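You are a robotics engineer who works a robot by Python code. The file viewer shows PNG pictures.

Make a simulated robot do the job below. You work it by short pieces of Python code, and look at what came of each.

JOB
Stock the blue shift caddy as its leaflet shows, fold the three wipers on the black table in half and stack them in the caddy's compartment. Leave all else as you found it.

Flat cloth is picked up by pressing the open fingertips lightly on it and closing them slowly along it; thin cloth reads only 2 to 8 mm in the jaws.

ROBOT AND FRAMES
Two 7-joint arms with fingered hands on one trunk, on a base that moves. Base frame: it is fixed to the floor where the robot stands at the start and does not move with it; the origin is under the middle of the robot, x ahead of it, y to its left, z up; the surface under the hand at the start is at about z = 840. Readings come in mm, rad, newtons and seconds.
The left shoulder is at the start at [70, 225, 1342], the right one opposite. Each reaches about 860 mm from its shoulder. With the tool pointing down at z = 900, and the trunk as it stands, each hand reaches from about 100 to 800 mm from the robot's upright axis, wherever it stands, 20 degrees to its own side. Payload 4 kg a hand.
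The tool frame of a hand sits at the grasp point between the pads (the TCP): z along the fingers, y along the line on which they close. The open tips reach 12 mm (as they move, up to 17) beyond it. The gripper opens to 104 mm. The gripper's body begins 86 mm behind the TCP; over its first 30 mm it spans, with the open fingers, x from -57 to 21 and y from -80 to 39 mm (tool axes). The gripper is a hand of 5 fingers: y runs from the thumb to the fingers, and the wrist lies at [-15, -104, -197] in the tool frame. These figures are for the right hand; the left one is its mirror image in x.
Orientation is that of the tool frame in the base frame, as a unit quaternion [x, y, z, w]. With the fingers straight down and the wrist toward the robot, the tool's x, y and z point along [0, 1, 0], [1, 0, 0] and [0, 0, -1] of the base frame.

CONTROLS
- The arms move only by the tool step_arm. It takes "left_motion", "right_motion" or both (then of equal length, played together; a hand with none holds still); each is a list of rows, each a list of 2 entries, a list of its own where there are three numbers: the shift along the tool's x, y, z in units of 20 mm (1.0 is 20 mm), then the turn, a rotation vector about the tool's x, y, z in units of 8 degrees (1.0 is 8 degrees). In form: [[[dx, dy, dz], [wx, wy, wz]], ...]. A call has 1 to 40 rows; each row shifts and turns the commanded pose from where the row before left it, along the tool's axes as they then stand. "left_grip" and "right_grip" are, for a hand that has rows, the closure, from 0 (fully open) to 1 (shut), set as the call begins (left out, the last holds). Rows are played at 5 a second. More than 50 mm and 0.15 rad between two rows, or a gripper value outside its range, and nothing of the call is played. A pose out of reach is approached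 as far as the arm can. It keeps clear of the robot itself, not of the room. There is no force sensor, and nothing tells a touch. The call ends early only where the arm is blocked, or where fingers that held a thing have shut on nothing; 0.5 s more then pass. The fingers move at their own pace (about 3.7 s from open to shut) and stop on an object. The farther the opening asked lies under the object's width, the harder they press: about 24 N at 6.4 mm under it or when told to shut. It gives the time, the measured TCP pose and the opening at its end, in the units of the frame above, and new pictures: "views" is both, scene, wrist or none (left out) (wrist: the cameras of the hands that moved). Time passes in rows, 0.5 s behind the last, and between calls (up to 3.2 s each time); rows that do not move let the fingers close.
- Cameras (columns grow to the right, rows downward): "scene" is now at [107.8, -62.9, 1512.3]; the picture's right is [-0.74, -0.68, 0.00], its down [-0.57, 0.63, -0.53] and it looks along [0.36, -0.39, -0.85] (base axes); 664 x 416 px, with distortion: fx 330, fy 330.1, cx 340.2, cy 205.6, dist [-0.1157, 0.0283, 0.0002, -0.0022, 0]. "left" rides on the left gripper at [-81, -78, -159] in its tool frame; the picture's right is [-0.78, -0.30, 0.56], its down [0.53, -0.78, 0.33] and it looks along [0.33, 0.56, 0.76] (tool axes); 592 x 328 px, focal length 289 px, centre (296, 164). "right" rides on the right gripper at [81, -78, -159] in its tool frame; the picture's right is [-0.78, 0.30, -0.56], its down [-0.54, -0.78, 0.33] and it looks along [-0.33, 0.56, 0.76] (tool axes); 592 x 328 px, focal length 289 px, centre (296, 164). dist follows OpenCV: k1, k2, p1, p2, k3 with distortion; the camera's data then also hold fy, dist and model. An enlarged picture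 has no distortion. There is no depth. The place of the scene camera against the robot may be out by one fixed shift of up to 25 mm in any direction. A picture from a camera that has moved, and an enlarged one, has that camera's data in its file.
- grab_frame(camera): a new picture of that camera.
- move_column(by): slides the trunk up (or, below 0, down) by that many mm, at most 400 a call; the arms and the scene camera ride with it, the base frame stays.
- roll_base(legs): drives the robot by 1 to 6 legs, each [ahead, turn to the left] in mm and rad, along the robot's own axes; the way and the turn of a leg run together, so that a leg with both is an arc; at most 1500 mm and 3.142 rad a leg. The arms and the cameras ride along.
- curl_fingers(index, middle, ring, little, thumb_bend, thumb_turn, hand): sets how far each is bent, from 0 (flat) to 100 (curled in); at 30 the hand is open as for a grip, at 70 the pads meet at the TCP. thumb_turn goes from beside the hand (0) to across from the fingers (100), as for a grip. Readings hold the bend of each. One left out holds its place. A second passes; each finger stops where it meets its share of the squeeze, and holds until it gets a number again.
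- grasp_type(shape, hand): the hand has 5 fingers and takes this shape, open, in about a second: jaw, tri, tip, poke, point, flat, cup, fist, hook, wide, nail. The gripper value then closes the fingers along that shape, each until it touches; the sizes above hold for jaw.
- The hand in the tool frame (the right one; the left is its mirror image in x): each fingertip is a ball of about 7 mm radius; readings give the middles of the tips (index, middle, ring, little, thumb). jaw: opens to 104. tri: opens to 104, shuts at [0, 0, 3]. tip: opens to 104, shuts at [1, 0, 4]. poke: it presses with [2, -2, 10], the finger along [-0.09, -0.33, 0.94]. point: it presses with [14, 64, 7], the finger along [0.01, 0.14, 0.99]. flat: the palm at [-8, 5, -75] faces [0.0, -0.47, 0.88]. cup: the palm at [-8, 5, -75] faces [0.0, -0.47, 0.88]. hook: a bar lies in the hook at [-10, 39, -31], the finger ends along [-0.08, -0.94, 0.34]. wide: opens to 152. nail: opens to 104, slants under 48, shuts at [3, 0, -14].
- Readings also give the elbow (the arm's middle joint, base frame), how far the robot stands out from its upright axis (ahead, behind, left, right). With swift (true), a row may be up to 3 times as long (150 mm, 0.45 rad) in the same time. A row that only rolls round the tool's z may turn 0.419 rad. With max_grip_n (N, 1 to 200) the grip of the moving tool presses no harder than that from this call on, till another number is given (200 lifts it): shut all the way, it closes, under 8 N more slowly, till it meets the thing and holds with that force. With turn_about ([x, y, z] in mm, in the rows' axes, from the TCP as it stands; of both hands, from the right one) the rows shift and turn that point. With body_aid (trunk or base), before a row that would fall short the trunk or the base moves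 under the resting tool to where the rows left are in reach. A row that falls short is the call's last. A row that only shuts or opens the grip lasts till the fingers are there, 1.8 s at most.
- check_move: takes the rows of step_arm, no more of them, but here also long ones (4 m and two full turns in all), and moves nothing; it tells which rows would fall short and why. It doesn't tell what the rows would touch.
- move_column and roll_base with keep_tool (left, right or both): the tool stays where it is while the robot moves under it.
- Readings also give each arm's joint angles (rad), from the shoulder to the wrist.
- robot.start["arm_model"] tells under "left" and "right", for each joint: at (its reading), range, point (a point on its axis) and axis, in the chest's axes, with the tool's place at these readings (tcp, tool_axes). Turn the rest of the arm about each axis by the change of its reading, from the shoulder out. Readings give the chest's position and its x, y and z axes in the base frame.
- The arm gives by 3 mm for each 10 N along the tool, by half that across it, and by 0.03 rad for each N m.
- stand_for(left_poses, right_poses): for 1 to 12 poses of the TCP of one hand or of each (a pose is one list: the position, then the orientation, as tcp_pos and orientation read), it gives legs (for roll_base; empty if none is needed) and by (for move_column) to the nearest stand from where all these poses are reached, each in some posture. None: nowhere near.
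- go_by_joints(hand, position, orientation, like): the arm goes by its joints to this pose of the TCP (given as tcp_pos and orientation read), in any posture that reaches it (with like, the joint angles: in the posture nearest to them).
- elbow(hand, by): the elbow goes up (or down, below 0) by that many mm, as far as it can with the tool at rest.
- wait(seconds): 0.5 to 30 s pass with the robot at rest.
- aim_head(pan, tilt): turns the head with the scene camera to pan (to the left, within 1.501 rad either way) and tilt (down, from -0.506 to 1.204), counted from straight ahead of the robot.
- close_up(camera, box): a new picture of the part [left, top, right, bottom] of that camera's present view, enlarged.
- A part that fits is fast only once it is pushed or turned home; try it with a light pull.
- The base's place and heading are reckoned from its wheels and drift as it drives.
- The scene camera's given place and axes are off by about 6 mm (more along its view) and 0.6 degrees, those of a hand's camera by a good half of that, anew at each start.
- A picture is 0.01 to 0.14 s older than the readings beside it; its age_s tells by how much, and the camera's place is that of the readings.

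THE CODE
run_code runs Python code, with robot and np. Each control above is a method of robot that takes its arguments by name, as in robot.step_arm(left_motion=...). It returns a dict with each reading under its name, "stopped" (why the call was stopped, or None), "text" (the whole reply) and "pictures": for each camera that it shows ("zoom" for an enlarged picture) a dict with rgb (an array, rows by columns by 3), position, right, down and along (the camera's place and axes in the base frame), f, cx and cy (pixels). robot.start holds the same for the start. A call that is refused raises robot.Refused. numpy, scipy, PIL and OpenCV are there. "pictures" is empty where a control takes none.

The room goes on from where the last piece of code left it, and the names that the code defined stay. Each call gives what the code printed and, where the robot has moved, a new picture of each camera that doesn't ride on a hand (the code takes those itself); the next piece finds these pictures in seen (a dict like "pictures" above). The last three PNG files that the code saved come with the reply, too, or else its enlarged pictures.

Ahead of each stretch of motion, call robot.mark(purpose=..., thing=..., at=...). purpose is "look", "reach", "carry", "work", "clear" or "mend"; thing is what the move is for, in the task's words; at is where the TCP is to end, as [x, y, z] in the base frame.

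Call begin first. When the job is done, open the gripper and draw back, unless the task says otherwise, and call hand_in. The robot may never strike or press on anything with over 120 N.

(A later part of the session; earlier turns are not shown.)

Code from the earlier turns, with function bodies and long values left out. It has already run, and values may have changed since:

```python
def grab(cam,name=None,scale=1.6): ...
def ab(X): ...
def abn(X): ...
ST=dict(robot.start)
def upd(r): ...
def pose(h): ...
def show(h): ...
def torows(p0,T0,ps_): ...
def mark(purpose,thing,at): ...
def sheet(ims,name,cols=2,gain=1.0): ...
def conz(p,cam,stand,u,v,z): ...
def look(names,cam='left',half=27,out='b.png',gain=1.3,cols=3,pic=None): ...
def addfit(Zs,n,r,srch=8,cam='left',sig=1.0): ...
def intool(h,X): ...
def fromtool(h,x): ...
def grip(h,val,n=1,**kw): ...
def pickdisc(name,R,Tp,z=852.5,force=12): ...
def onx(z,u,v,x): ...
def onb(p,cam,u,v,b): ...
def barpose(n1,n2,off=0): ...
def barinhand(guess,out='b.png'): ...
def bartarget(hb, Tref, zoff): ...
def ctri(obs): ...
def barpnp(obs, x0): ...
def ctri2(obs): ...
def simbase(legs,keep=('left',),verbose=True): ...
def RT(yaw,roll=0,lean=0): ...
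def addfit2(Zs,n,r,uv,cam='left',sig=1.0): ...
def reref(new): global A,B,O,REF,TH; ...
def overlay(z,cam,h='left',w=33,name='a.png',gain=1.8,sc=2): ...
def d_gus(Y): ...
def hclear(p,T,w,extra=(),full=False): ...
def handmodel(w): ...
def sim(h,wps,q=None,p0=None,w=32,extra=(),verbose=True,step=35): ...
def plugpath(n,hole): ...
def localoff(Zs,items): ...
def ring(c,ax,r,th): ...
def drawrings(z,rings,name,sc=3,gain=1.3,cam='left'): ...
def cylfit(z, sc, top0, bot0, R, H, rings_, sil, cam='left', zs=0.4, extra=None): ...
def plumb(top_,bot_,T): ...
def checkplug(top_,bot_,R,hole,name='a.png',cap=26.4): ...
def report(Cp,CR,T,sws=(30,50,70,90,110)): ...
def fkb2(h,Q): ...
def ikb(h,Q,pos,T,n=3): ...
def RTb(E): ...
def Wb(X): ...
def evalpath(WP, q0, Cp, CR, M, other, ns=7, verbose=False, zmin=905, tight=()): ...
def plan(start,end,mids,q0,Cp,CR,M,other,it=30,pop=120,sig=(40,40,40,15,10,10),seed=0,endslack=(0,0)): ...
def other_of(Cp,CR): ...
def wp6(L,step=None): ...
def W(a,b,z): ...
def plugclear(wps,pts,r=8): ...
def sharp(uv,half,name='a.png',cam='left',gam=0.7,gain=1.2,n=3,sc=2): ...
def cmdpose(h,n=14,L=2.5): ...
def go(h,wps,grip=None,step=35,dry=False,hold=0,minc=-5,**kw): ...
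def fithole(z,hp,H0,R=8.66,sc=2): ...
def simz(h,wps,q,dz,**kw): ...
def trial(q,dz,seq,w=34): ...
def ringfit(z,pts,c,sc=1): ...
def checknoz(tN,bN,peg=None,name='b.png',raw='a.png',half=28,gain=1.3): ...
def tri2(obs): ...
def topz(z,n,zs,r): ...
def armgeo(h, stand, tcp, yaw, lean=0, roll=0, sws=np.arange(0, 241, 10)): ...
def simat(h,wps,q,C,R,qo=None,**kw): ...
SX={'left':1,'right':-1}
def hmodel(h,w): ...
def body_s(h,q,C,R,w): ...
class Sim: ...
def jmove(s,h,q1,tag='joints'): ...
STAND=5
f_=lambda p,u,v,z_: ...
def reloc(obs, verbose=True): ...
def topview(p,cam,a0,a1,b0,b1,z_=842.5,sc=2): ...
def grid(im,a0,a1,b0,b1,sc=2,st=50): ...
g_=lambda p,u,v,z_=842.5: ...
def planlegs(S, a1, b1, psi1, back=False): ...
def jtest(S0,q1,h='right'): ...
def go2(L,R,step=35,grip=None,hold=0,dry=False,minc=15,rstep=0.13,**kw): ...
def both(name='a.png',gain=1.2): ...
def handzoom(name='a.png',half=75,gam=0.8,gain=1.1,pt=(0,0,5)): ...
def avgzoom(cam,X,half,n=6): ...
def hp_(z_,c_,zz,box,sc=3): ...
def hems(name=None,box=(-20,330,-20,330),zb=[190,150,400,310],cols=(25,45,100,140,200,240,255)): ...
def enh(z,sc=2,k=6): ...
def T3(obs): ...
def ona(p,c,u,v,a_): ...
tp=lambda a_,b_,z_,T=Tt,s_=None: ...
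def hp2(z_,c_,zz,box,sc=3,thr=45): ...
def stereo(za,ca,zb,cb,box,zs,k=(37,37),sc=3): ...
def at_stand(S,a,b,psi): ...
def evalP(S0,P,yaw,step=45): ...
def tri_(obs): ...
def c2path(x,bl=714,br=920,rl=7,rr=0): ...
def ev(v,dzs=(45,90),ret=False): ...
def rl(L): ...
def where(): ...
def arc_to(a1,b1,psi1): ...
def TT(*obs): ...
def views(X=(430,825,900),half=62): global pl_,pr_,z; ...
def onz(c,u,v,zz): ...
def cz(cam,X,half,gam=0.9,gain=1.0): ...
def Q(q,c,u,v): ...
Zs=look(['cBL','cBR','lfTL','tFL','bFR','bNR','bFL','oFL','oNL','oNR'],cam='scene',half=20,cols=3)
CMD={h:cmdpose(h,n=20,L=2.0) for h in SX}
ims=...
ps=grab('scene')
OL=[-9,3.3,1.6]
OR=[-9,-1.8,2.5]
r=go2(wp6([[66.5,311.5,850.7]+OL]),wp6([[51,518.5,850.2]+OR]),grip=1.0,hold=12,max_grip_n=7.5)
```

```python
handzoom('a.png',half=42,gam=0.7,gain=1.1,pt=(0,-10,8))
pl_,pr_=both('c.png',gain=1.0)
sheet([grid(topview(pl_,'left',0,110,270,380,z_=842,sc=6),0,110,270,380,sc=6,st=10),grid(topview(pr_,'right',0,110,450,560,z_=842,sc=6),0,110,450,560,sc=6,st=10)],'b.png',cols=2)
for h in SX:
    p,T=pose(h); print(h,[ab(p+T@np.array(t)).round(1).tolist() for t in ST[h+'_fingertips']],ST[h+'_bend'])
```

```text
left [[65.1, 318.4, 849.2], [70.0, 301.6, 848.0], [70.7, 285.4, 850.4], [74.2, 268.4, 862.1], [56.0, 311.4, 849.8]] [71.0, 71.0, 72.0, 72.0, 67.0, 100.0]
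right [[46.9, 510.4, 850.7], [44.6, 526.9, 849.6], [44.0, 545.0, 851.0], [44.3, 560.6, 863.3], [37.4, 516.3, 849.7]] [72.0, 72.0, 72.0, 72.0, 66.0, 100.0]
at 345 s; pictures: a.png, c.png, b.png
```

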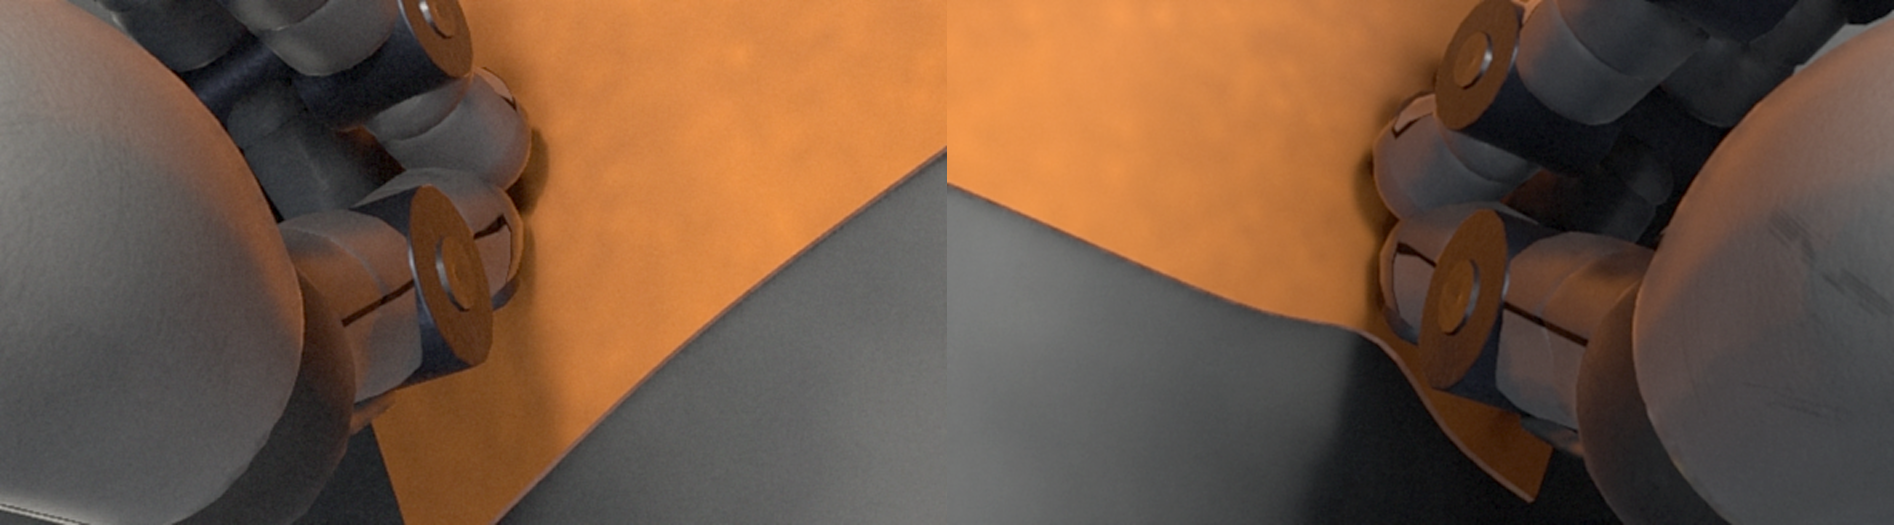

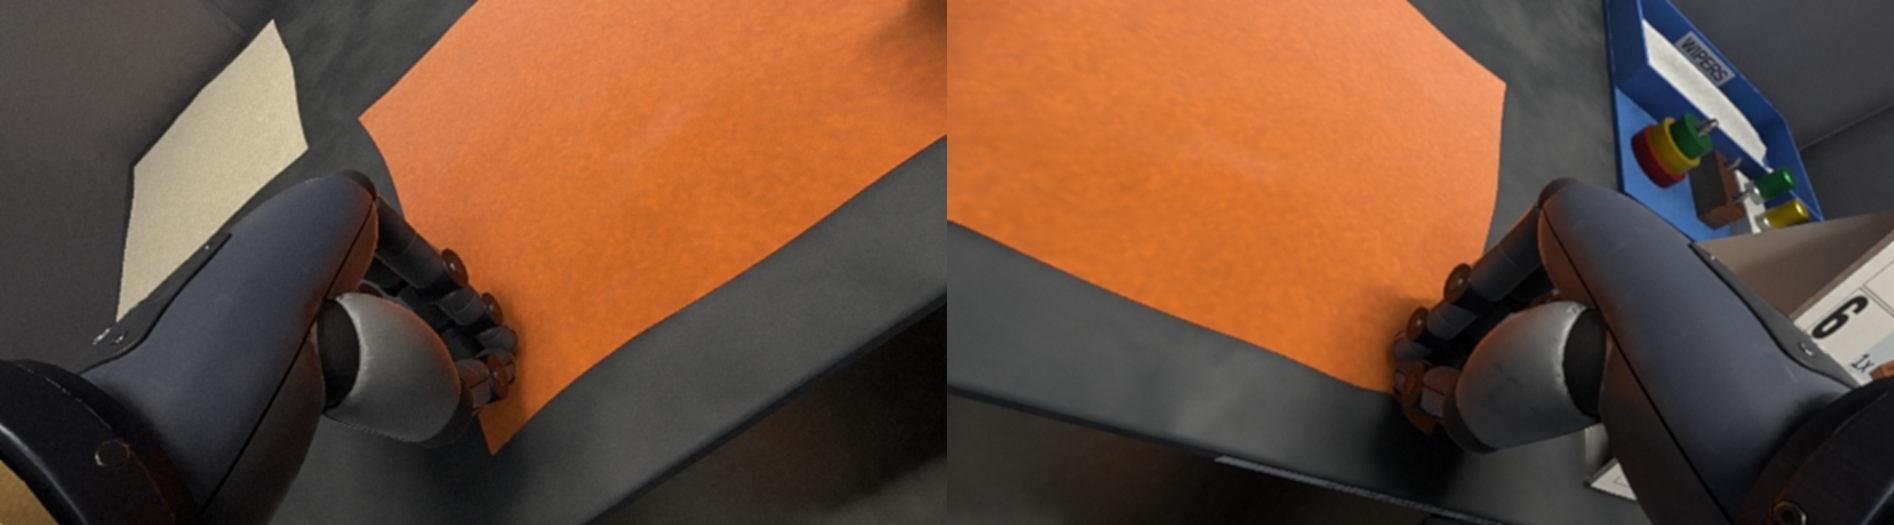

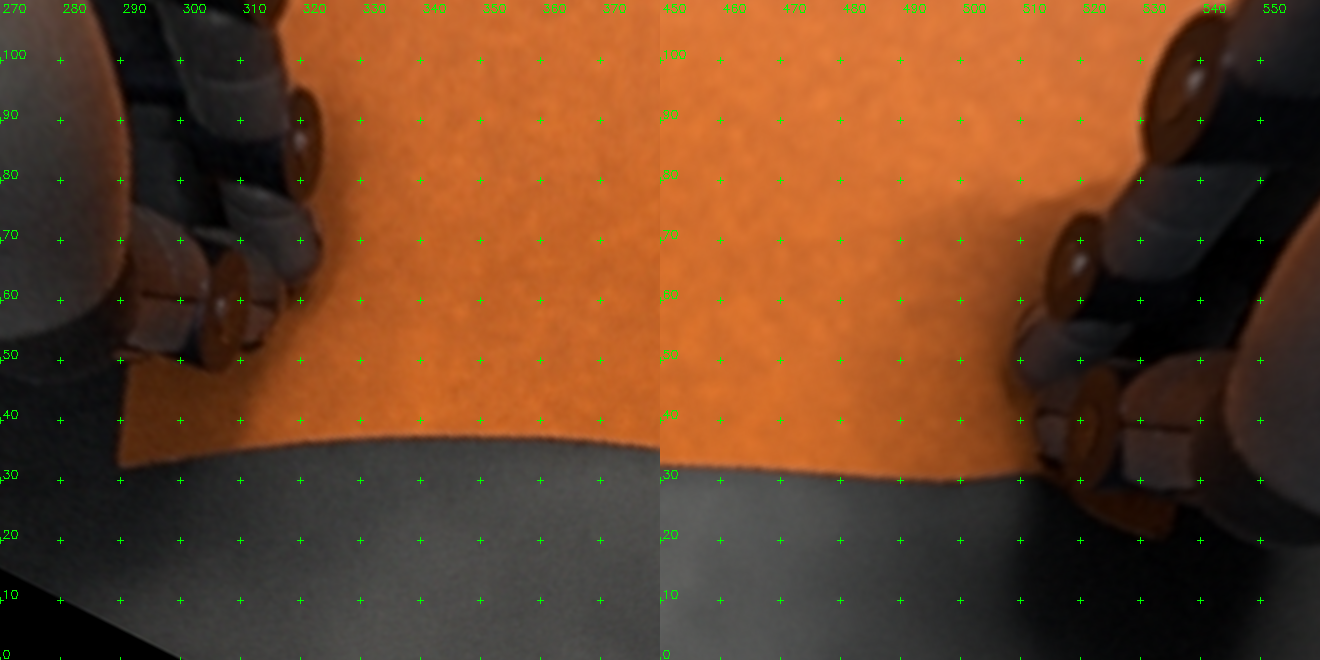

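```python
OL=[-12,0.5,3.2]
mark('mend','orange wiper',W(66,311,857.5))
L=wp6([[66.5,311.5,858.5,-9,3.3,1.6],[66,311,857.5]+OL]); R=wp6([[51.5,518.5,857]+OR,[53,518.5,861]+OR])
S=Sim(); S.arms(L,R)
a={}
for h,Wp in (('left',L),('right',R)):
    ps_=[w[:2] for w in Wp]; ps_+= [ps_[-1]]*5; a[h+'_motion']=torows(*CMD[h],ps_); CMD[h]=ps_[-1]
r=upd(robot.step_arm(**a,left_grip=1-39/104)); print(r.get('stopped'))
for h in SX:
    p,T=pose(h); print(h,ab(p).round(1),(p-CMD[h][0]).round(1),ST[h+'_gripper_width'],[ab(p+T@np.array(t)).round(1).tolist() for t in ST[h+'_fingertips']])
handzoom('a.png',half=60,gam=0.7,gain=1.1,pt=(0,-5,8))
```

```text
arms0 | stand [-448.0, 480.0, 1438.0] -12 err 0
    l [66, 311, 859] y-9 leaf/wall/oth/body/lim/sv/q6 [266, 480, 8, 233, 87, 31, 104] sw 106 [0.72, 0.89, -1.7, 1.55, -0.09, -0.66, 1.8]
    r [51, 518, 857] y-9 leaf/wall/oth/body/lim/sv/q6 [47, 313, 8, 161, 38, 36, 74] sw 90 [0.93, -0.02, -2.03, 1.09, 0.25, -0.96, 1.88]
arms1 | stand [-448.0, 480.0, 1438.0] -12 err 0
    l [66, 311, 858] y-12 leaf/wall/oth/body/lim/sv/q6 [267, 482, 10, 228, 86, 31, 102] sw 106 [0.72, 0.88, -1.71, 1.55, -0.14, -0.68, 1.78]
    r [53, 518, 861] y-9 leaf/wall/oth/body/lim/sv/q6 [47, 312, 10, 163, 38, 36, 74] sw 90 [0.94, -0.02, -2.02, 1.11, 0.25, -0.96, 1.88]
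None
left [ 65.9 311.1 857.8] [-0.1 -0.   0.3] 38.4 [[91.3, 322.7, 855.4], [93.8, 305.0, 854.3], [97.1, 290.1, 859.1], [102.8, 274.6, 872.2], [38.7, 305.8, 853.2]]
right [ 52.6 518.  861.6] [-0.2  0.6  0.6] 0.0 [[53.1, 511.9, 859.6], [53.3, 529.7, 858.9], [52.1, 546.0, 860.5], [51.3, 561.4, 872.9], [42.0, 516.9, 859.4]]
at 347 s; pictures: scene, a.png
```

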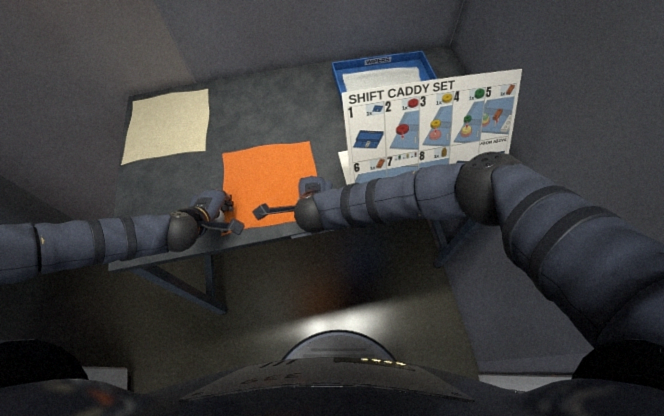

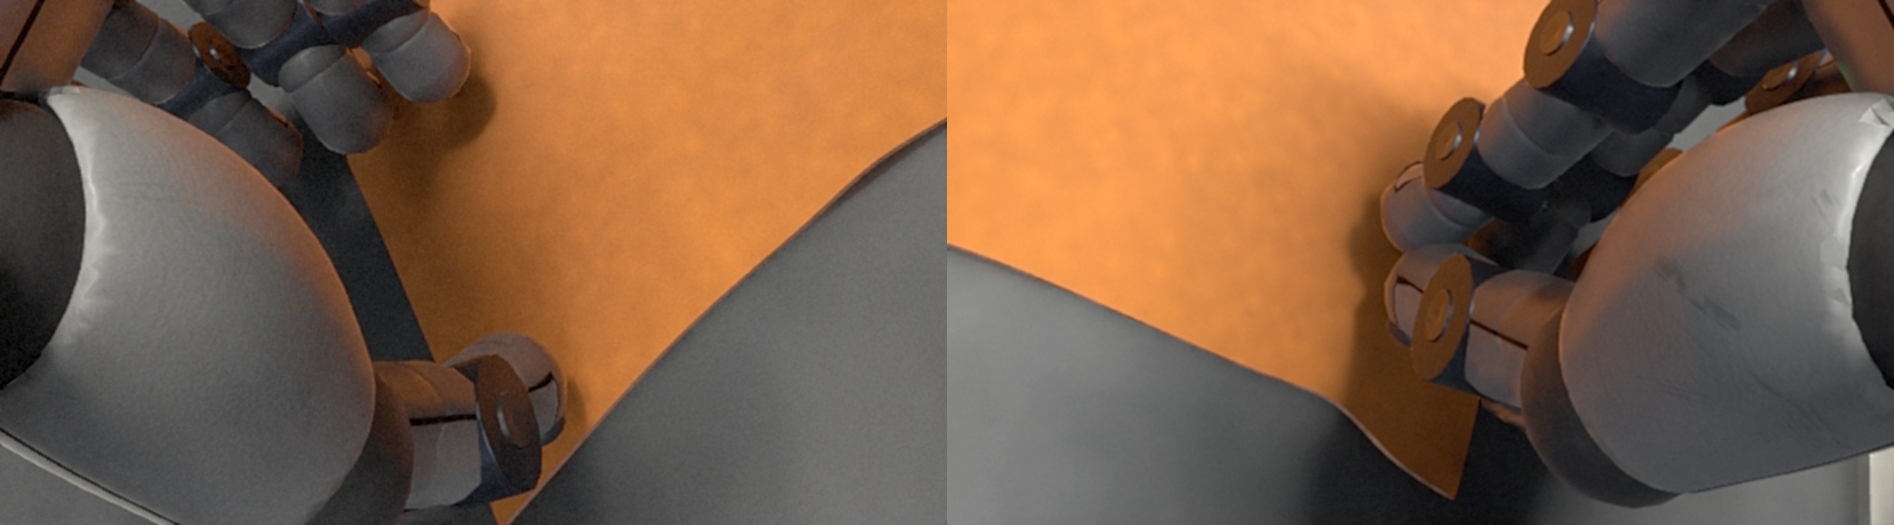

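```python
OL=[-11,1.0,2.5]; OR=[-11,-0.5,2.5]
mark('mend','orange wiper',W(73,313,858))
r=go2(wp6([[73,313.5,858]+OL]),wp6([[62,521,857.5]+OR]),grip=1-50/104,hold=8)
for h in SX:
    p,T=pose(h); print(h,ab(p).round(1),(p-CMD[h][0]).round(1),ST[h+'_gripper_width'],[ab(p+T@np.array(t)).round(1).tolist() for t in ST[h+'_fingertips']])
pl_,pr_=both('c.png',gain=1.0)
sheet([grid(topview(pl_,'left',0,110,270,380,z_=842.5,sc=6),0,110,270,380,sc=6,st=10),grid(topview(pr_,'right',0,110,450,560,z_=842.5,sc=6),0,110,450,560,sc=6,st=10)],'b.png',cols=2,gain=1.3)
```

```text
9 rows; predicted {'left': ([260, 463, 3, 233, 86, 31, 103], 105, [0.73, 0.87, -1.7, 1.54, -0.1, -0.67, 1.76]), 'right': ([46, 323, 3, 160, 35, 34, 73], 89, [0.93, -0.05, -2.01, 1.04, 0.28, -0.97, 1.86])} err 0
left [73.0, 313.5, 858.6] w 49.0 sw 105 [0.73, 0.87, -1.7, 1.54, -0.1, -0.68, 1.76] meas-cmd [-0.1, -0.0, 0.6] [[-6.0, 31.2, 4.0], [11.0, 32.3, 3.6], [26.9, 32.5, -0.9], [43.1, 34.0, -13.1], [0.5, -32.5, 2.4]]
right [61.3, 520.6, 858.1] w 48.8 sw 86 [0.91, -0.04, -1.96, 1.04, 0.26, -0.98, 1.82] meas-cmd [-0.5, 0.6, 0.6] [[5.6, 31.5, 5.0], [-10.7, 32.0, 4.5], [-27.0, 31.8, -0.6], [-41.9, 34.7, -11.9], [-0.3, -32.5, 3.5]]
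left [ 73.  313.5 858.6] [-0.1 -0.   0.6] 49.0 [[102.6, 325.4, 856.1], [106.9, 308.9, 856.3], [109.9, 293.2, 860.6], [113.9, 277.3, 872.6], [41.3, 307.0, 854.7]]
right [ 61.3 520.6 858.1] [-0.5  0.6  0.6] 48.8 [[93.5, 521.1, 854.3], [90.9, 537.2, 854.7], [87.4, 553.2, 859.6], [87.0, 568.4, 870.9], [29.5, 514.8, 853.4]]
at 349 s; pictures: scene, c.png, b.png
```

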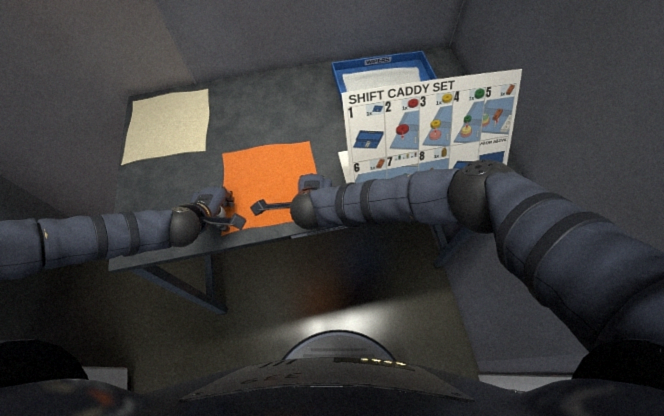

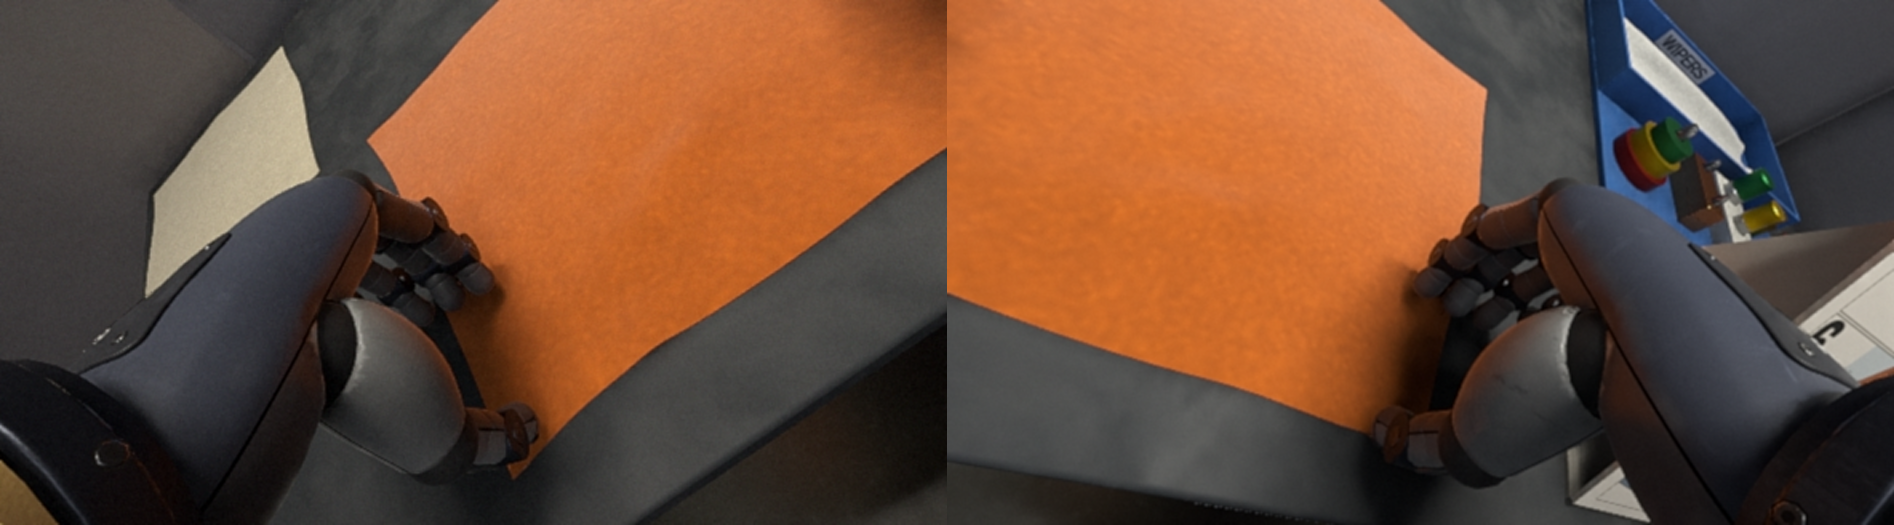

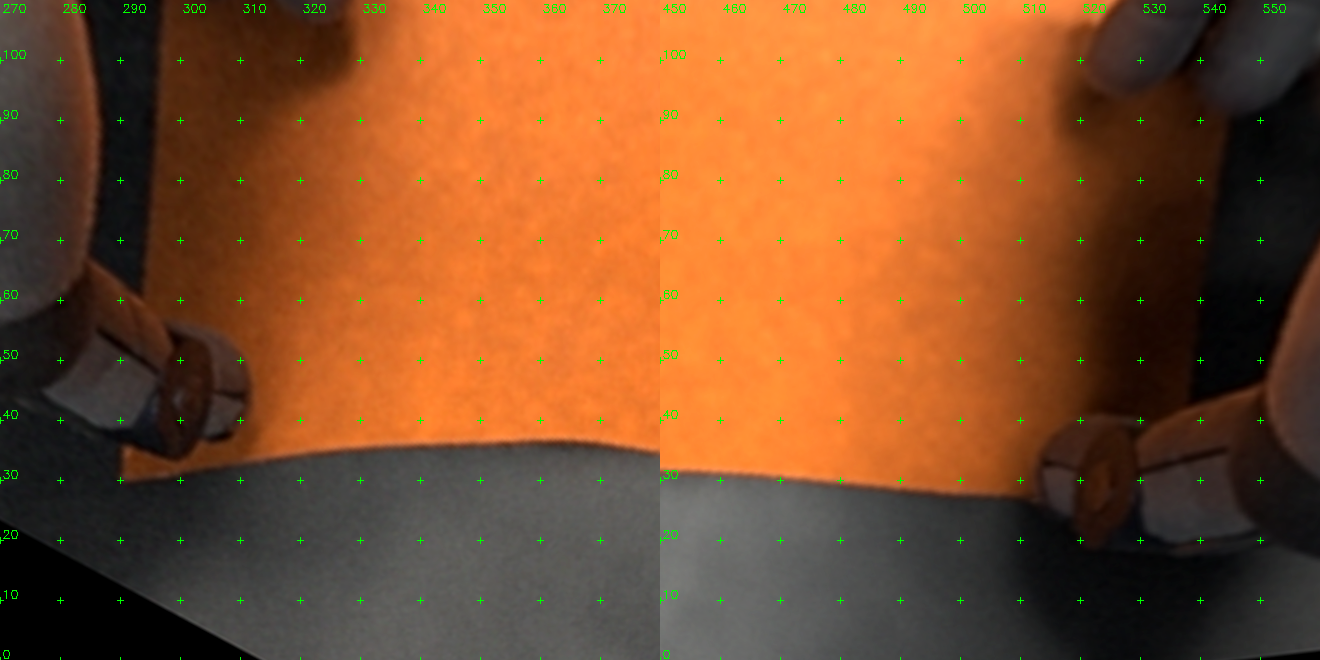

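```python
OL=[-11,0.8,1.9]; OR=[-11,-0.5,1.9]
mark('work','orange wiper',W(71.5,314,850))
r=go2(wp6([[71.5,314,849.7]+OL]),wp6([[63.5,519.5,850.4]+OR]),grip=1.0,hold=16,max_grip_n=7.5)
print(r.get('stopped'))
for h in SX:
    p,T=pose(h); print(h,[ab(p+T@np.array(t)).round(1).tolist() for t in ST[h+'_fingertips']],ST[h+'_bend'])
handzoom('a.png',half=60,gam=0.8,gain=1.05,pt=(0,-5,8))
```

```text
17 rows; predicted {'left': ([257, 476, 3, 232, 86, 31, 104], 105, [0.72, 0.85, -1.71, 1.51, -0.09, -0.66, 1.76]), 'right': ([47, 328, 3, 153, 34, 33, 75], 86, [0.89, -0.06, -1.96, 0.99, 0.26, -0.95, 1.81])} err 0
left [70.6, 314.1, 851.8] w 0.0 sw 105 [0.72, 0.85, -1.7, 1.51, -0.09, -0.67, 1.76] meas-cmd [-0.9, 0.2, 2.1] [[-5.9, -3.9, 1.6], [10.8, -1.6, 3.6], [26.7, -0.6, -0.3], [42.9, 2.1, -11.7], [-0.6, -14.0, 1.6]]
right [61.4, 518.9, 852.0] w 0.9 sw 84 [0.88, -0.05, -1.93, 1.0, 0.25, -0.96, 1.78] meas-cmd [-1.8, 1.3, 1.6] [[6.0, -3.1, 1.8], [-10.9, -3.4, 1.4], [-27.1, -0.2, 1.1], [-41.9, 2.0, -12.2], [0.3, -13.8, 2.5]]
None
left [[65.7, 319.2, 850.1], [71.2, 303.3, 848.0], [75.1, 287.8, 851.8], [80.4, 272.2, 863.1], [56.8, 312.1, 849.8]] [72.0, 72.0, 72.0, 72.0, 63.0, 100.0]
right [[59.5, 512.4, 850.2], [56.0, 529.0, 850.4], [56.1, 545.5, 850.6], [55.1, 560.5, 863.8], [47.9, 516.0, 849.1]] [72.0, 73.0, 72.0, 72.0, 63.0, 100.0]
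at 352 s; pictures: scene, a.png
```

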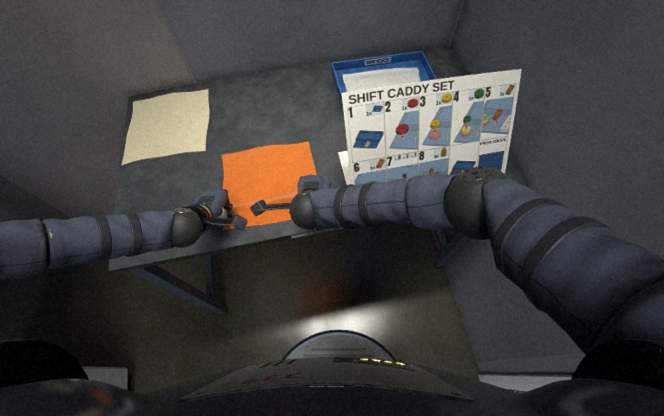

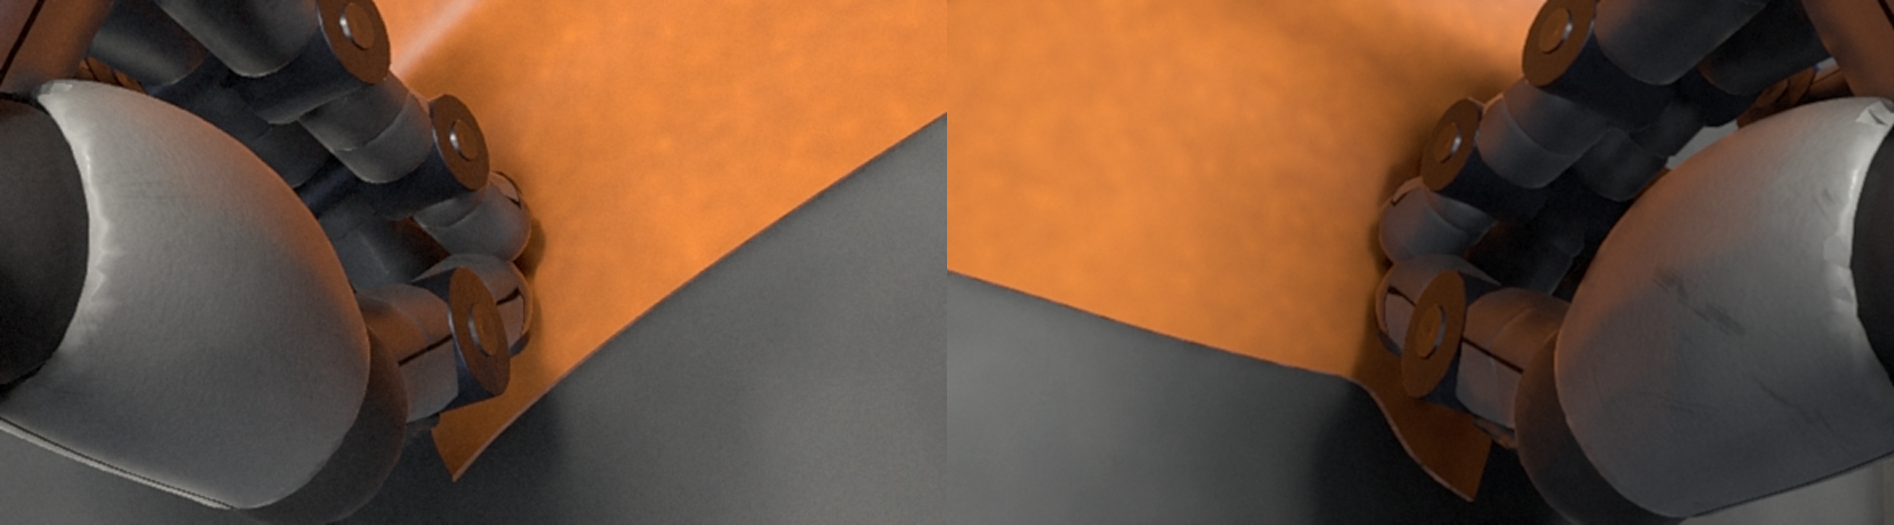

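```python
pl_,pr_=both('c.png',gain=1.0)
sheet([grid(topview(pl_,'left',0,200,270,470,z_=842.5,sc=4),0,200,270,470,sc=4,st=20),grid(topview(pr_,'right',0,200,370,570,z_=842.5,sc=4),0,200,370,570,sc=4,st=20)],'b.png',cols=2,gain=1.1)
handzoom('a.png',half=30,gam=0.55,gain=1.1,pt=(0,-5,5))
```

```text
at 352 s; pictures: c.png, b.png, a.png
```

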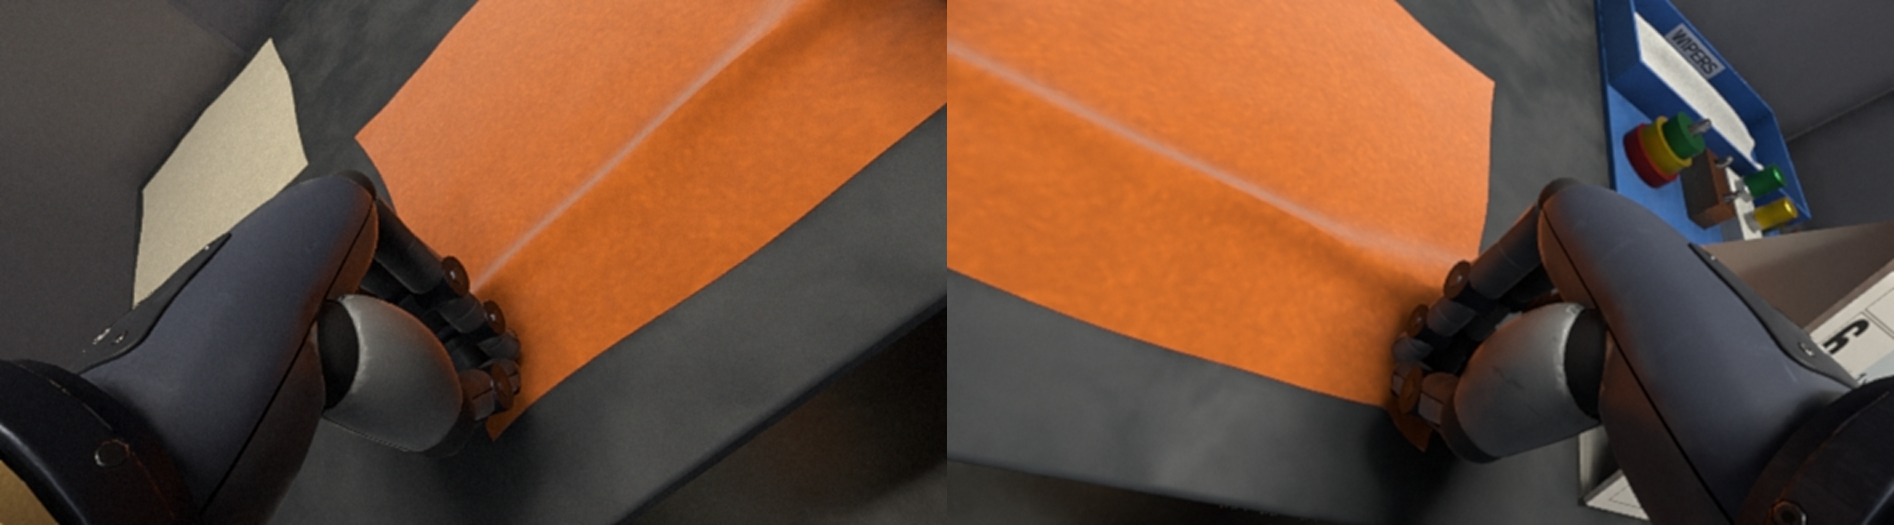

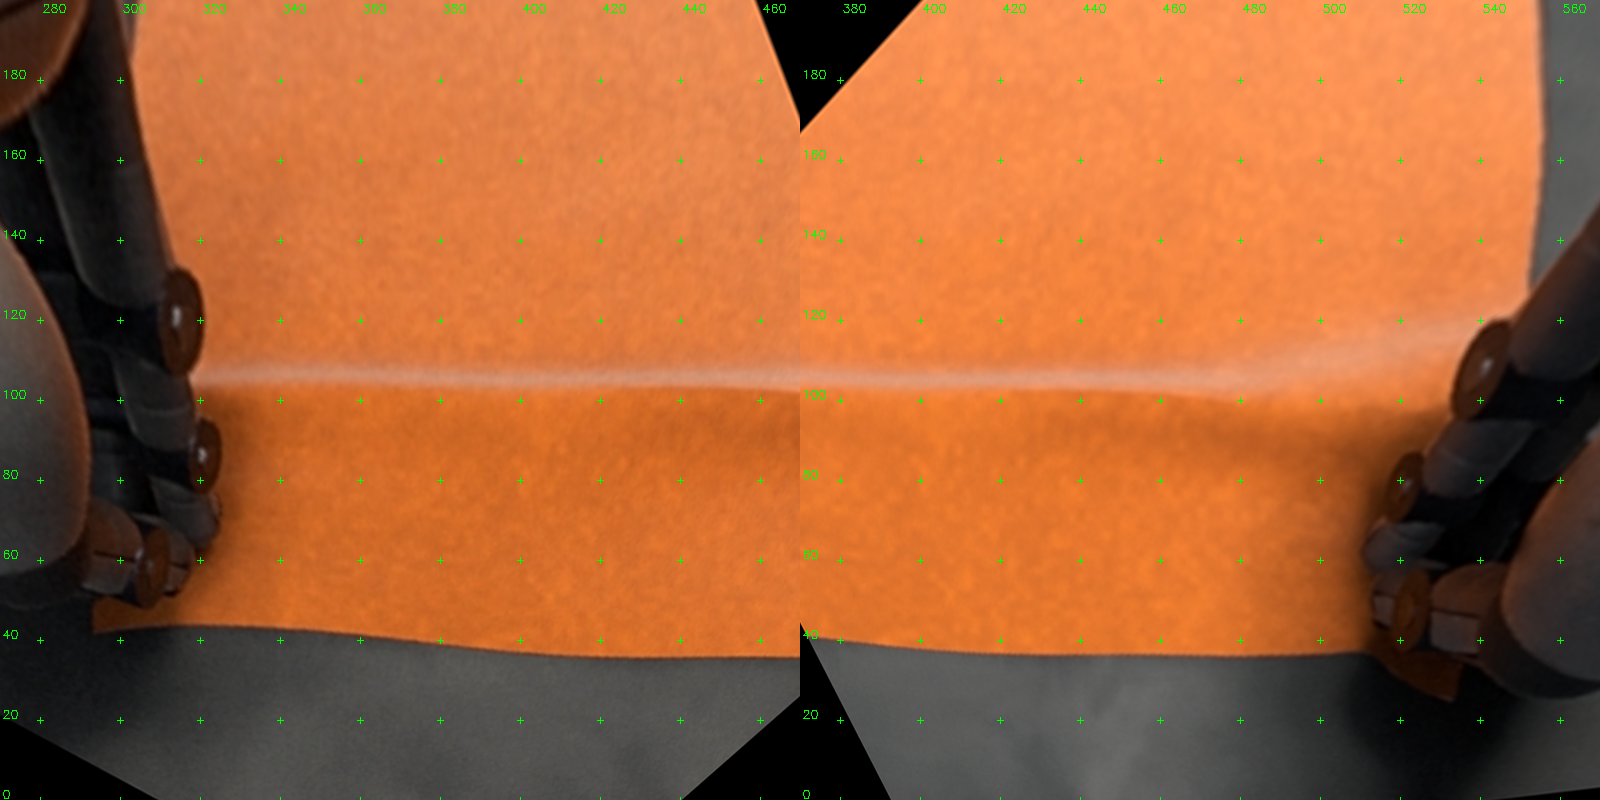

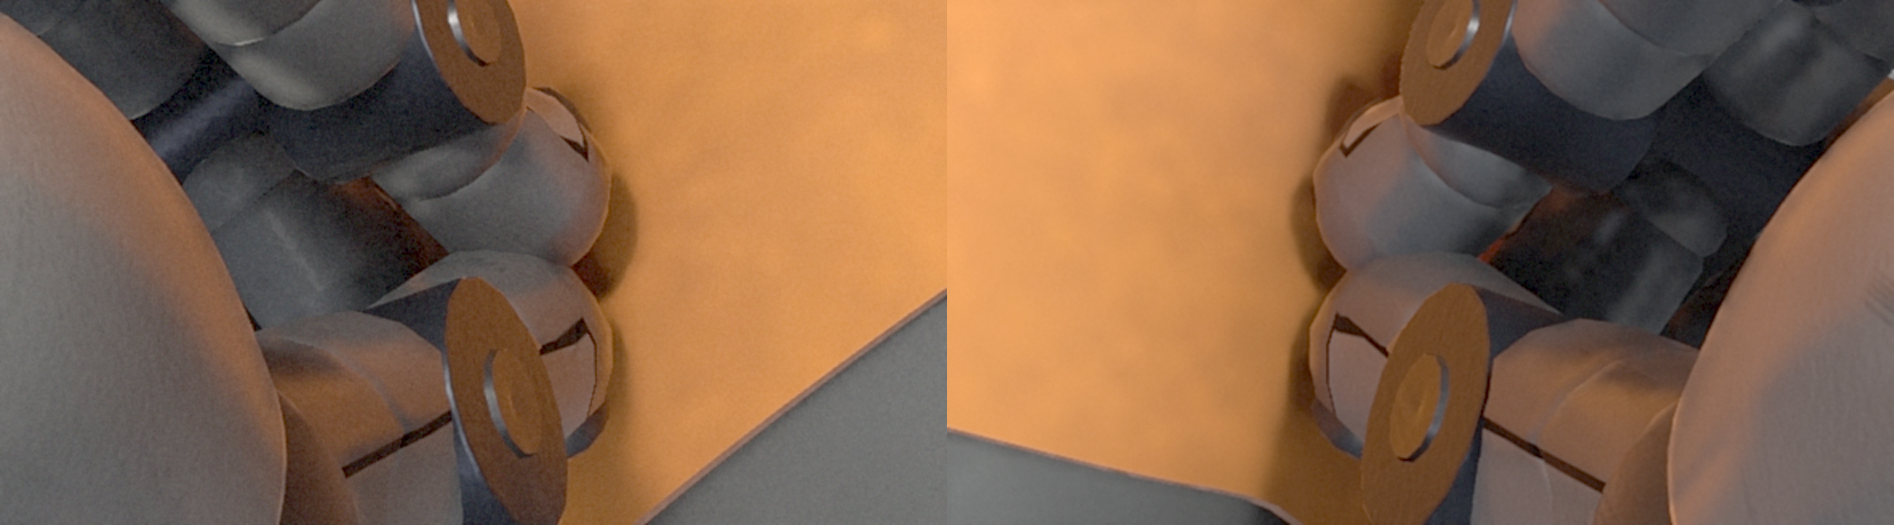

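```python
OL=[-11,0.5,0.2]; OR=[-11,0.0,0.6]
mark('mend','orange wiper',W(77,314,858))
L=wp6([[71.5,314,866,-11,0.8,1.5]])+wp6([[77,314,866]+OL],1.0)+wp6([[77,314,858]+OL]); R=wp6([[63.5,519.5,866,-11,-0.5,1.5]])+wp6([[69,520,866]+OR],1.0)+wp6([[69,520,858]+OR])
r=go2(L,R,grip=1-45/104,hold=1)
for h in SX:
    p,T=pose(h); print(h,ab(p).round(1),(p-CMD[h][0]).round(1),ST[h+'_gripper_width'],[ab(p+T@np.array(t)).round(1).tolist() for t in ST[h+'_fingertips']])
pl_,pr_=both('c.png',gain=1.0)
sheet([grid(topview(pl_,'left',10,130,270,390,z_=842.5,sc=6),10,130,270,390,sc=6,st=10),grid(topview(pr_,'right',10,130,450,570,z_=842.5,sc=6),10,130,450,570,sc=6,st=10)],'b.png',cols=2,gain=1.3)
```

```text
9 rows; predicted {'left': ([254, 459, 0, 235, 83, 31, 101], 105, [0.77, 0.85, -1.73, 1.51, 0.01, -0.66, 1.7]), 'right': ([47, 318, 0, 155, 34, 32, 71], 84, [0.9, -0.06, -1.92, 0.98, 0.3, -0.96, 1.74])} err 0
left [77.1, 314.2, 859.0] w 44.8 sw 105 [0.77, 0.86, -1.72, 1.52, 0.0, -0.66, 1.7] meas-cmd [0.0, -0.2, 1.0] [[-6.3, 30.5, 3.7], [11.4, 28.7, 4.0], [27.3, 30.5, 0.4], [43.3, 31.8, -12.0], [0.2, -31.3, 2.3]]
right [68.2, 519.8, 858.7] w 43.9 sw 77 [0.85, -0.04, -1.82, 0.99, 0.23, -0.98, 1.67] meas-cmd [-0.6, 0.5, 0.7] [[6.1, 28.7, 4.7], [-10.6, 28.6, 4.4], [-27.7, 30.3, -0.2], [-42.8, 31.7, -11.8], [0.4, -30.3, 2.8]]
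left [ 77.1 314.2 859. ] [ 0.  -0.2  1. ] 44.8 [[105.9, 326.2, 855.5], [107.5, 308.5, 855.0], [112.3, 293.2, 858.4], [116.6, 277.6, 870.6], [46.4, 308.0, 856.5]]
right [ 68.2 519.8 858.7] [-0.6  0.5  0.7] 43.9 [[97.6, 519.3, 854.3], [94.3, 535.7, 854.6], [92.7, 552.8, 859.2], [91.0, 567.8, 870.9], [38.6, 513.6, 855.5]]
at 355 s; pictures: scene, c.png, b.png
```

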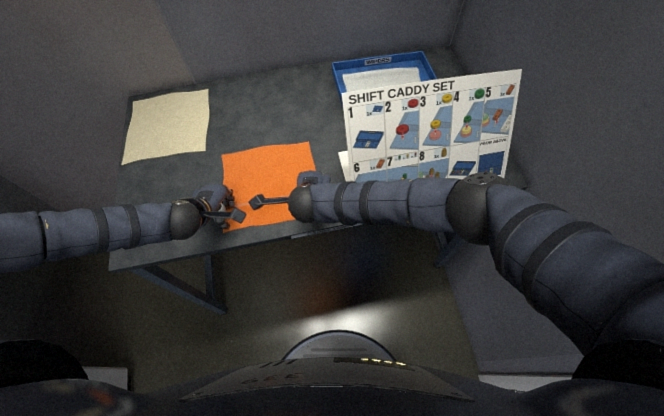

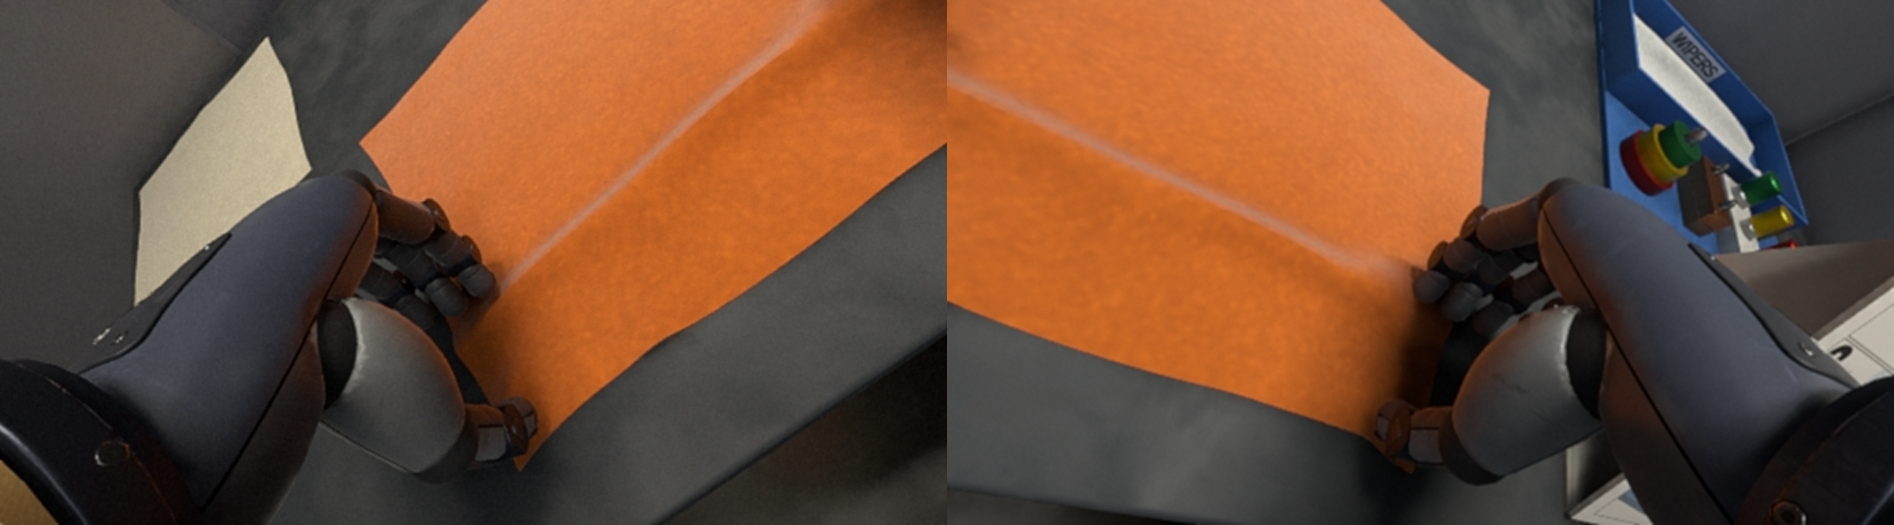

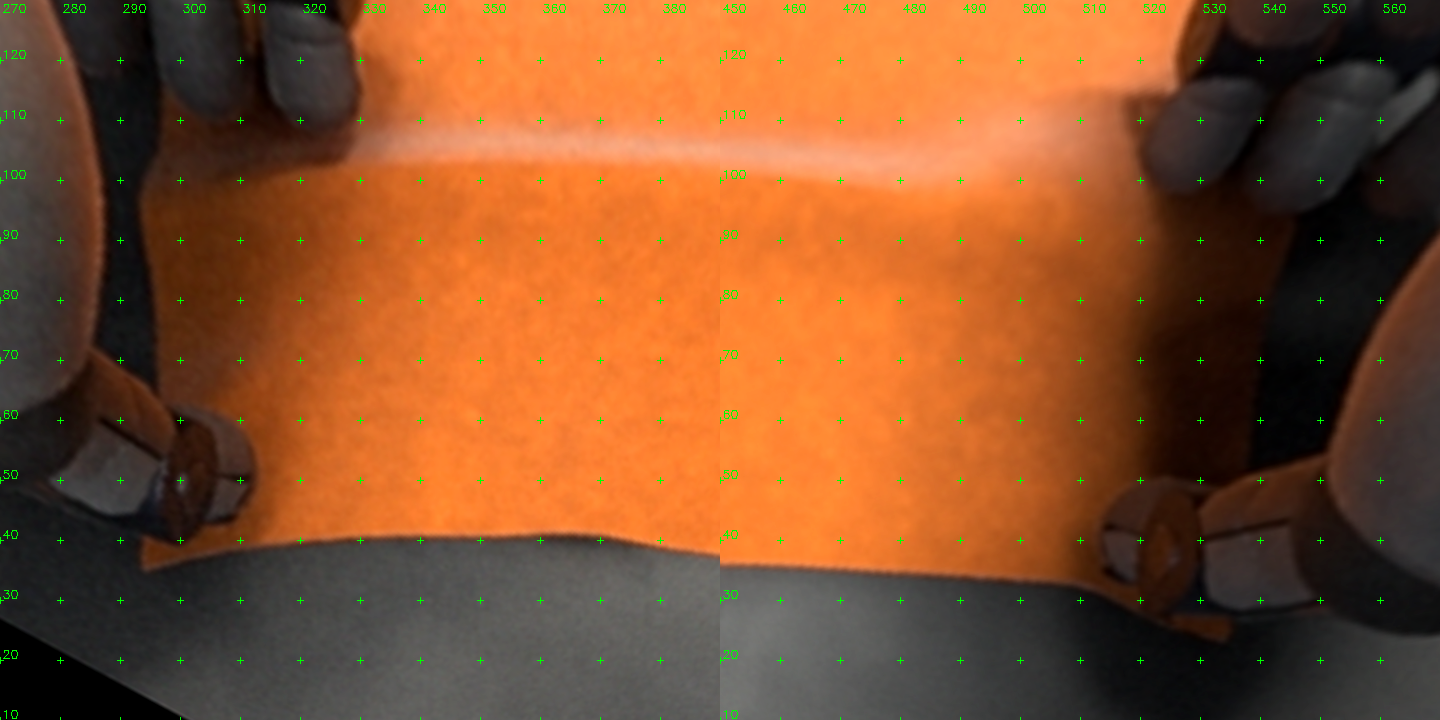

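```python
OL=[-11,0.5,0.0]; OR=[-11,0.0,0.3]
mark('work','orange wiper',W(77,314,850))
r=go2(wp6([[77,314,849.6]+OL]),wp6([[69.5,519.5,850.1]+OR]),grip=1.0,hold=14,max_grip_n=7.5)
print(r.get('stopped'))
for h in SX:
    p,T=pose(h); print(h,[ab(p+T@np.array(t)).round(1).tolist() for t in ST[h+'_fingertips']],ST[h+'_bend'])
handzoom('a.png',half=60,gam=0.8,gain=1.05,pt=(0,-5,8)); pl_,pr_=both('c.png',gain=1.0)
```

```text
15 rows; predicted {'left': ([252, 470, 0, 240, 84, 31, 105], 105, [0.76, 0.84, -1.72, 1.49, -0.01, -0.65, 1.7]), 'right': ([48, 331, 0, 144, 34, 32, 75], 77, [0.83, -0.06, -1.82, 0.94, 0.23, -0.95, 1.67])} err 0
left [76.4, 314.8, 852.0] w 11.8 sw 105 [0.76, 0.84, -1.72, 1.49, -0.0, -0.65, 1.7] meas-cmd [-0.9, -0.5, 2.4] [[-6.0, 8.8, 3.1], [10.6, 19.8, 3.3], [27.1, 10.2, 1.3], [42.3, 13.6, -12.1], [-1.4, -4.8, 1.9]]
right [67.9, 518.4, 852.3] w 3.6 sw 75 [0.82, -0.05, -1.78, 0.95, 0.22, -0.96, 1.64] meas-cmd [-1.2, 1.6, 2.2] [[6.1, -0.3, 3.0], [-11.7, 9.3, 2.7], [-27.8, -1.2, 1.4], [-42.1, 2.9, -11.3], [-0.2, -13.6, 2.3]]
None
left [[83.9, 322.4, 849.0], [97.8, 308.1, 848.5], [91.5, 290.1, 850.3], [97.8, 275.6, 863.5], [71.4, 315.3, 850.1]] [69.0, 61.0, 67.0, 67.0, 73.0, 100.0]
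right [[68.7, 512.4, 849.3], [74.8, 531.7, 849.6], [61.4, 545.5, 850.9], [62.8, 560.3, 863.5], [54.5, 516.0, 850.0]] [71.0, 69.0, 72.0, 72.0, 65.0, 100.0]
at 358 s; pictures: scene, a.png, c.png
```

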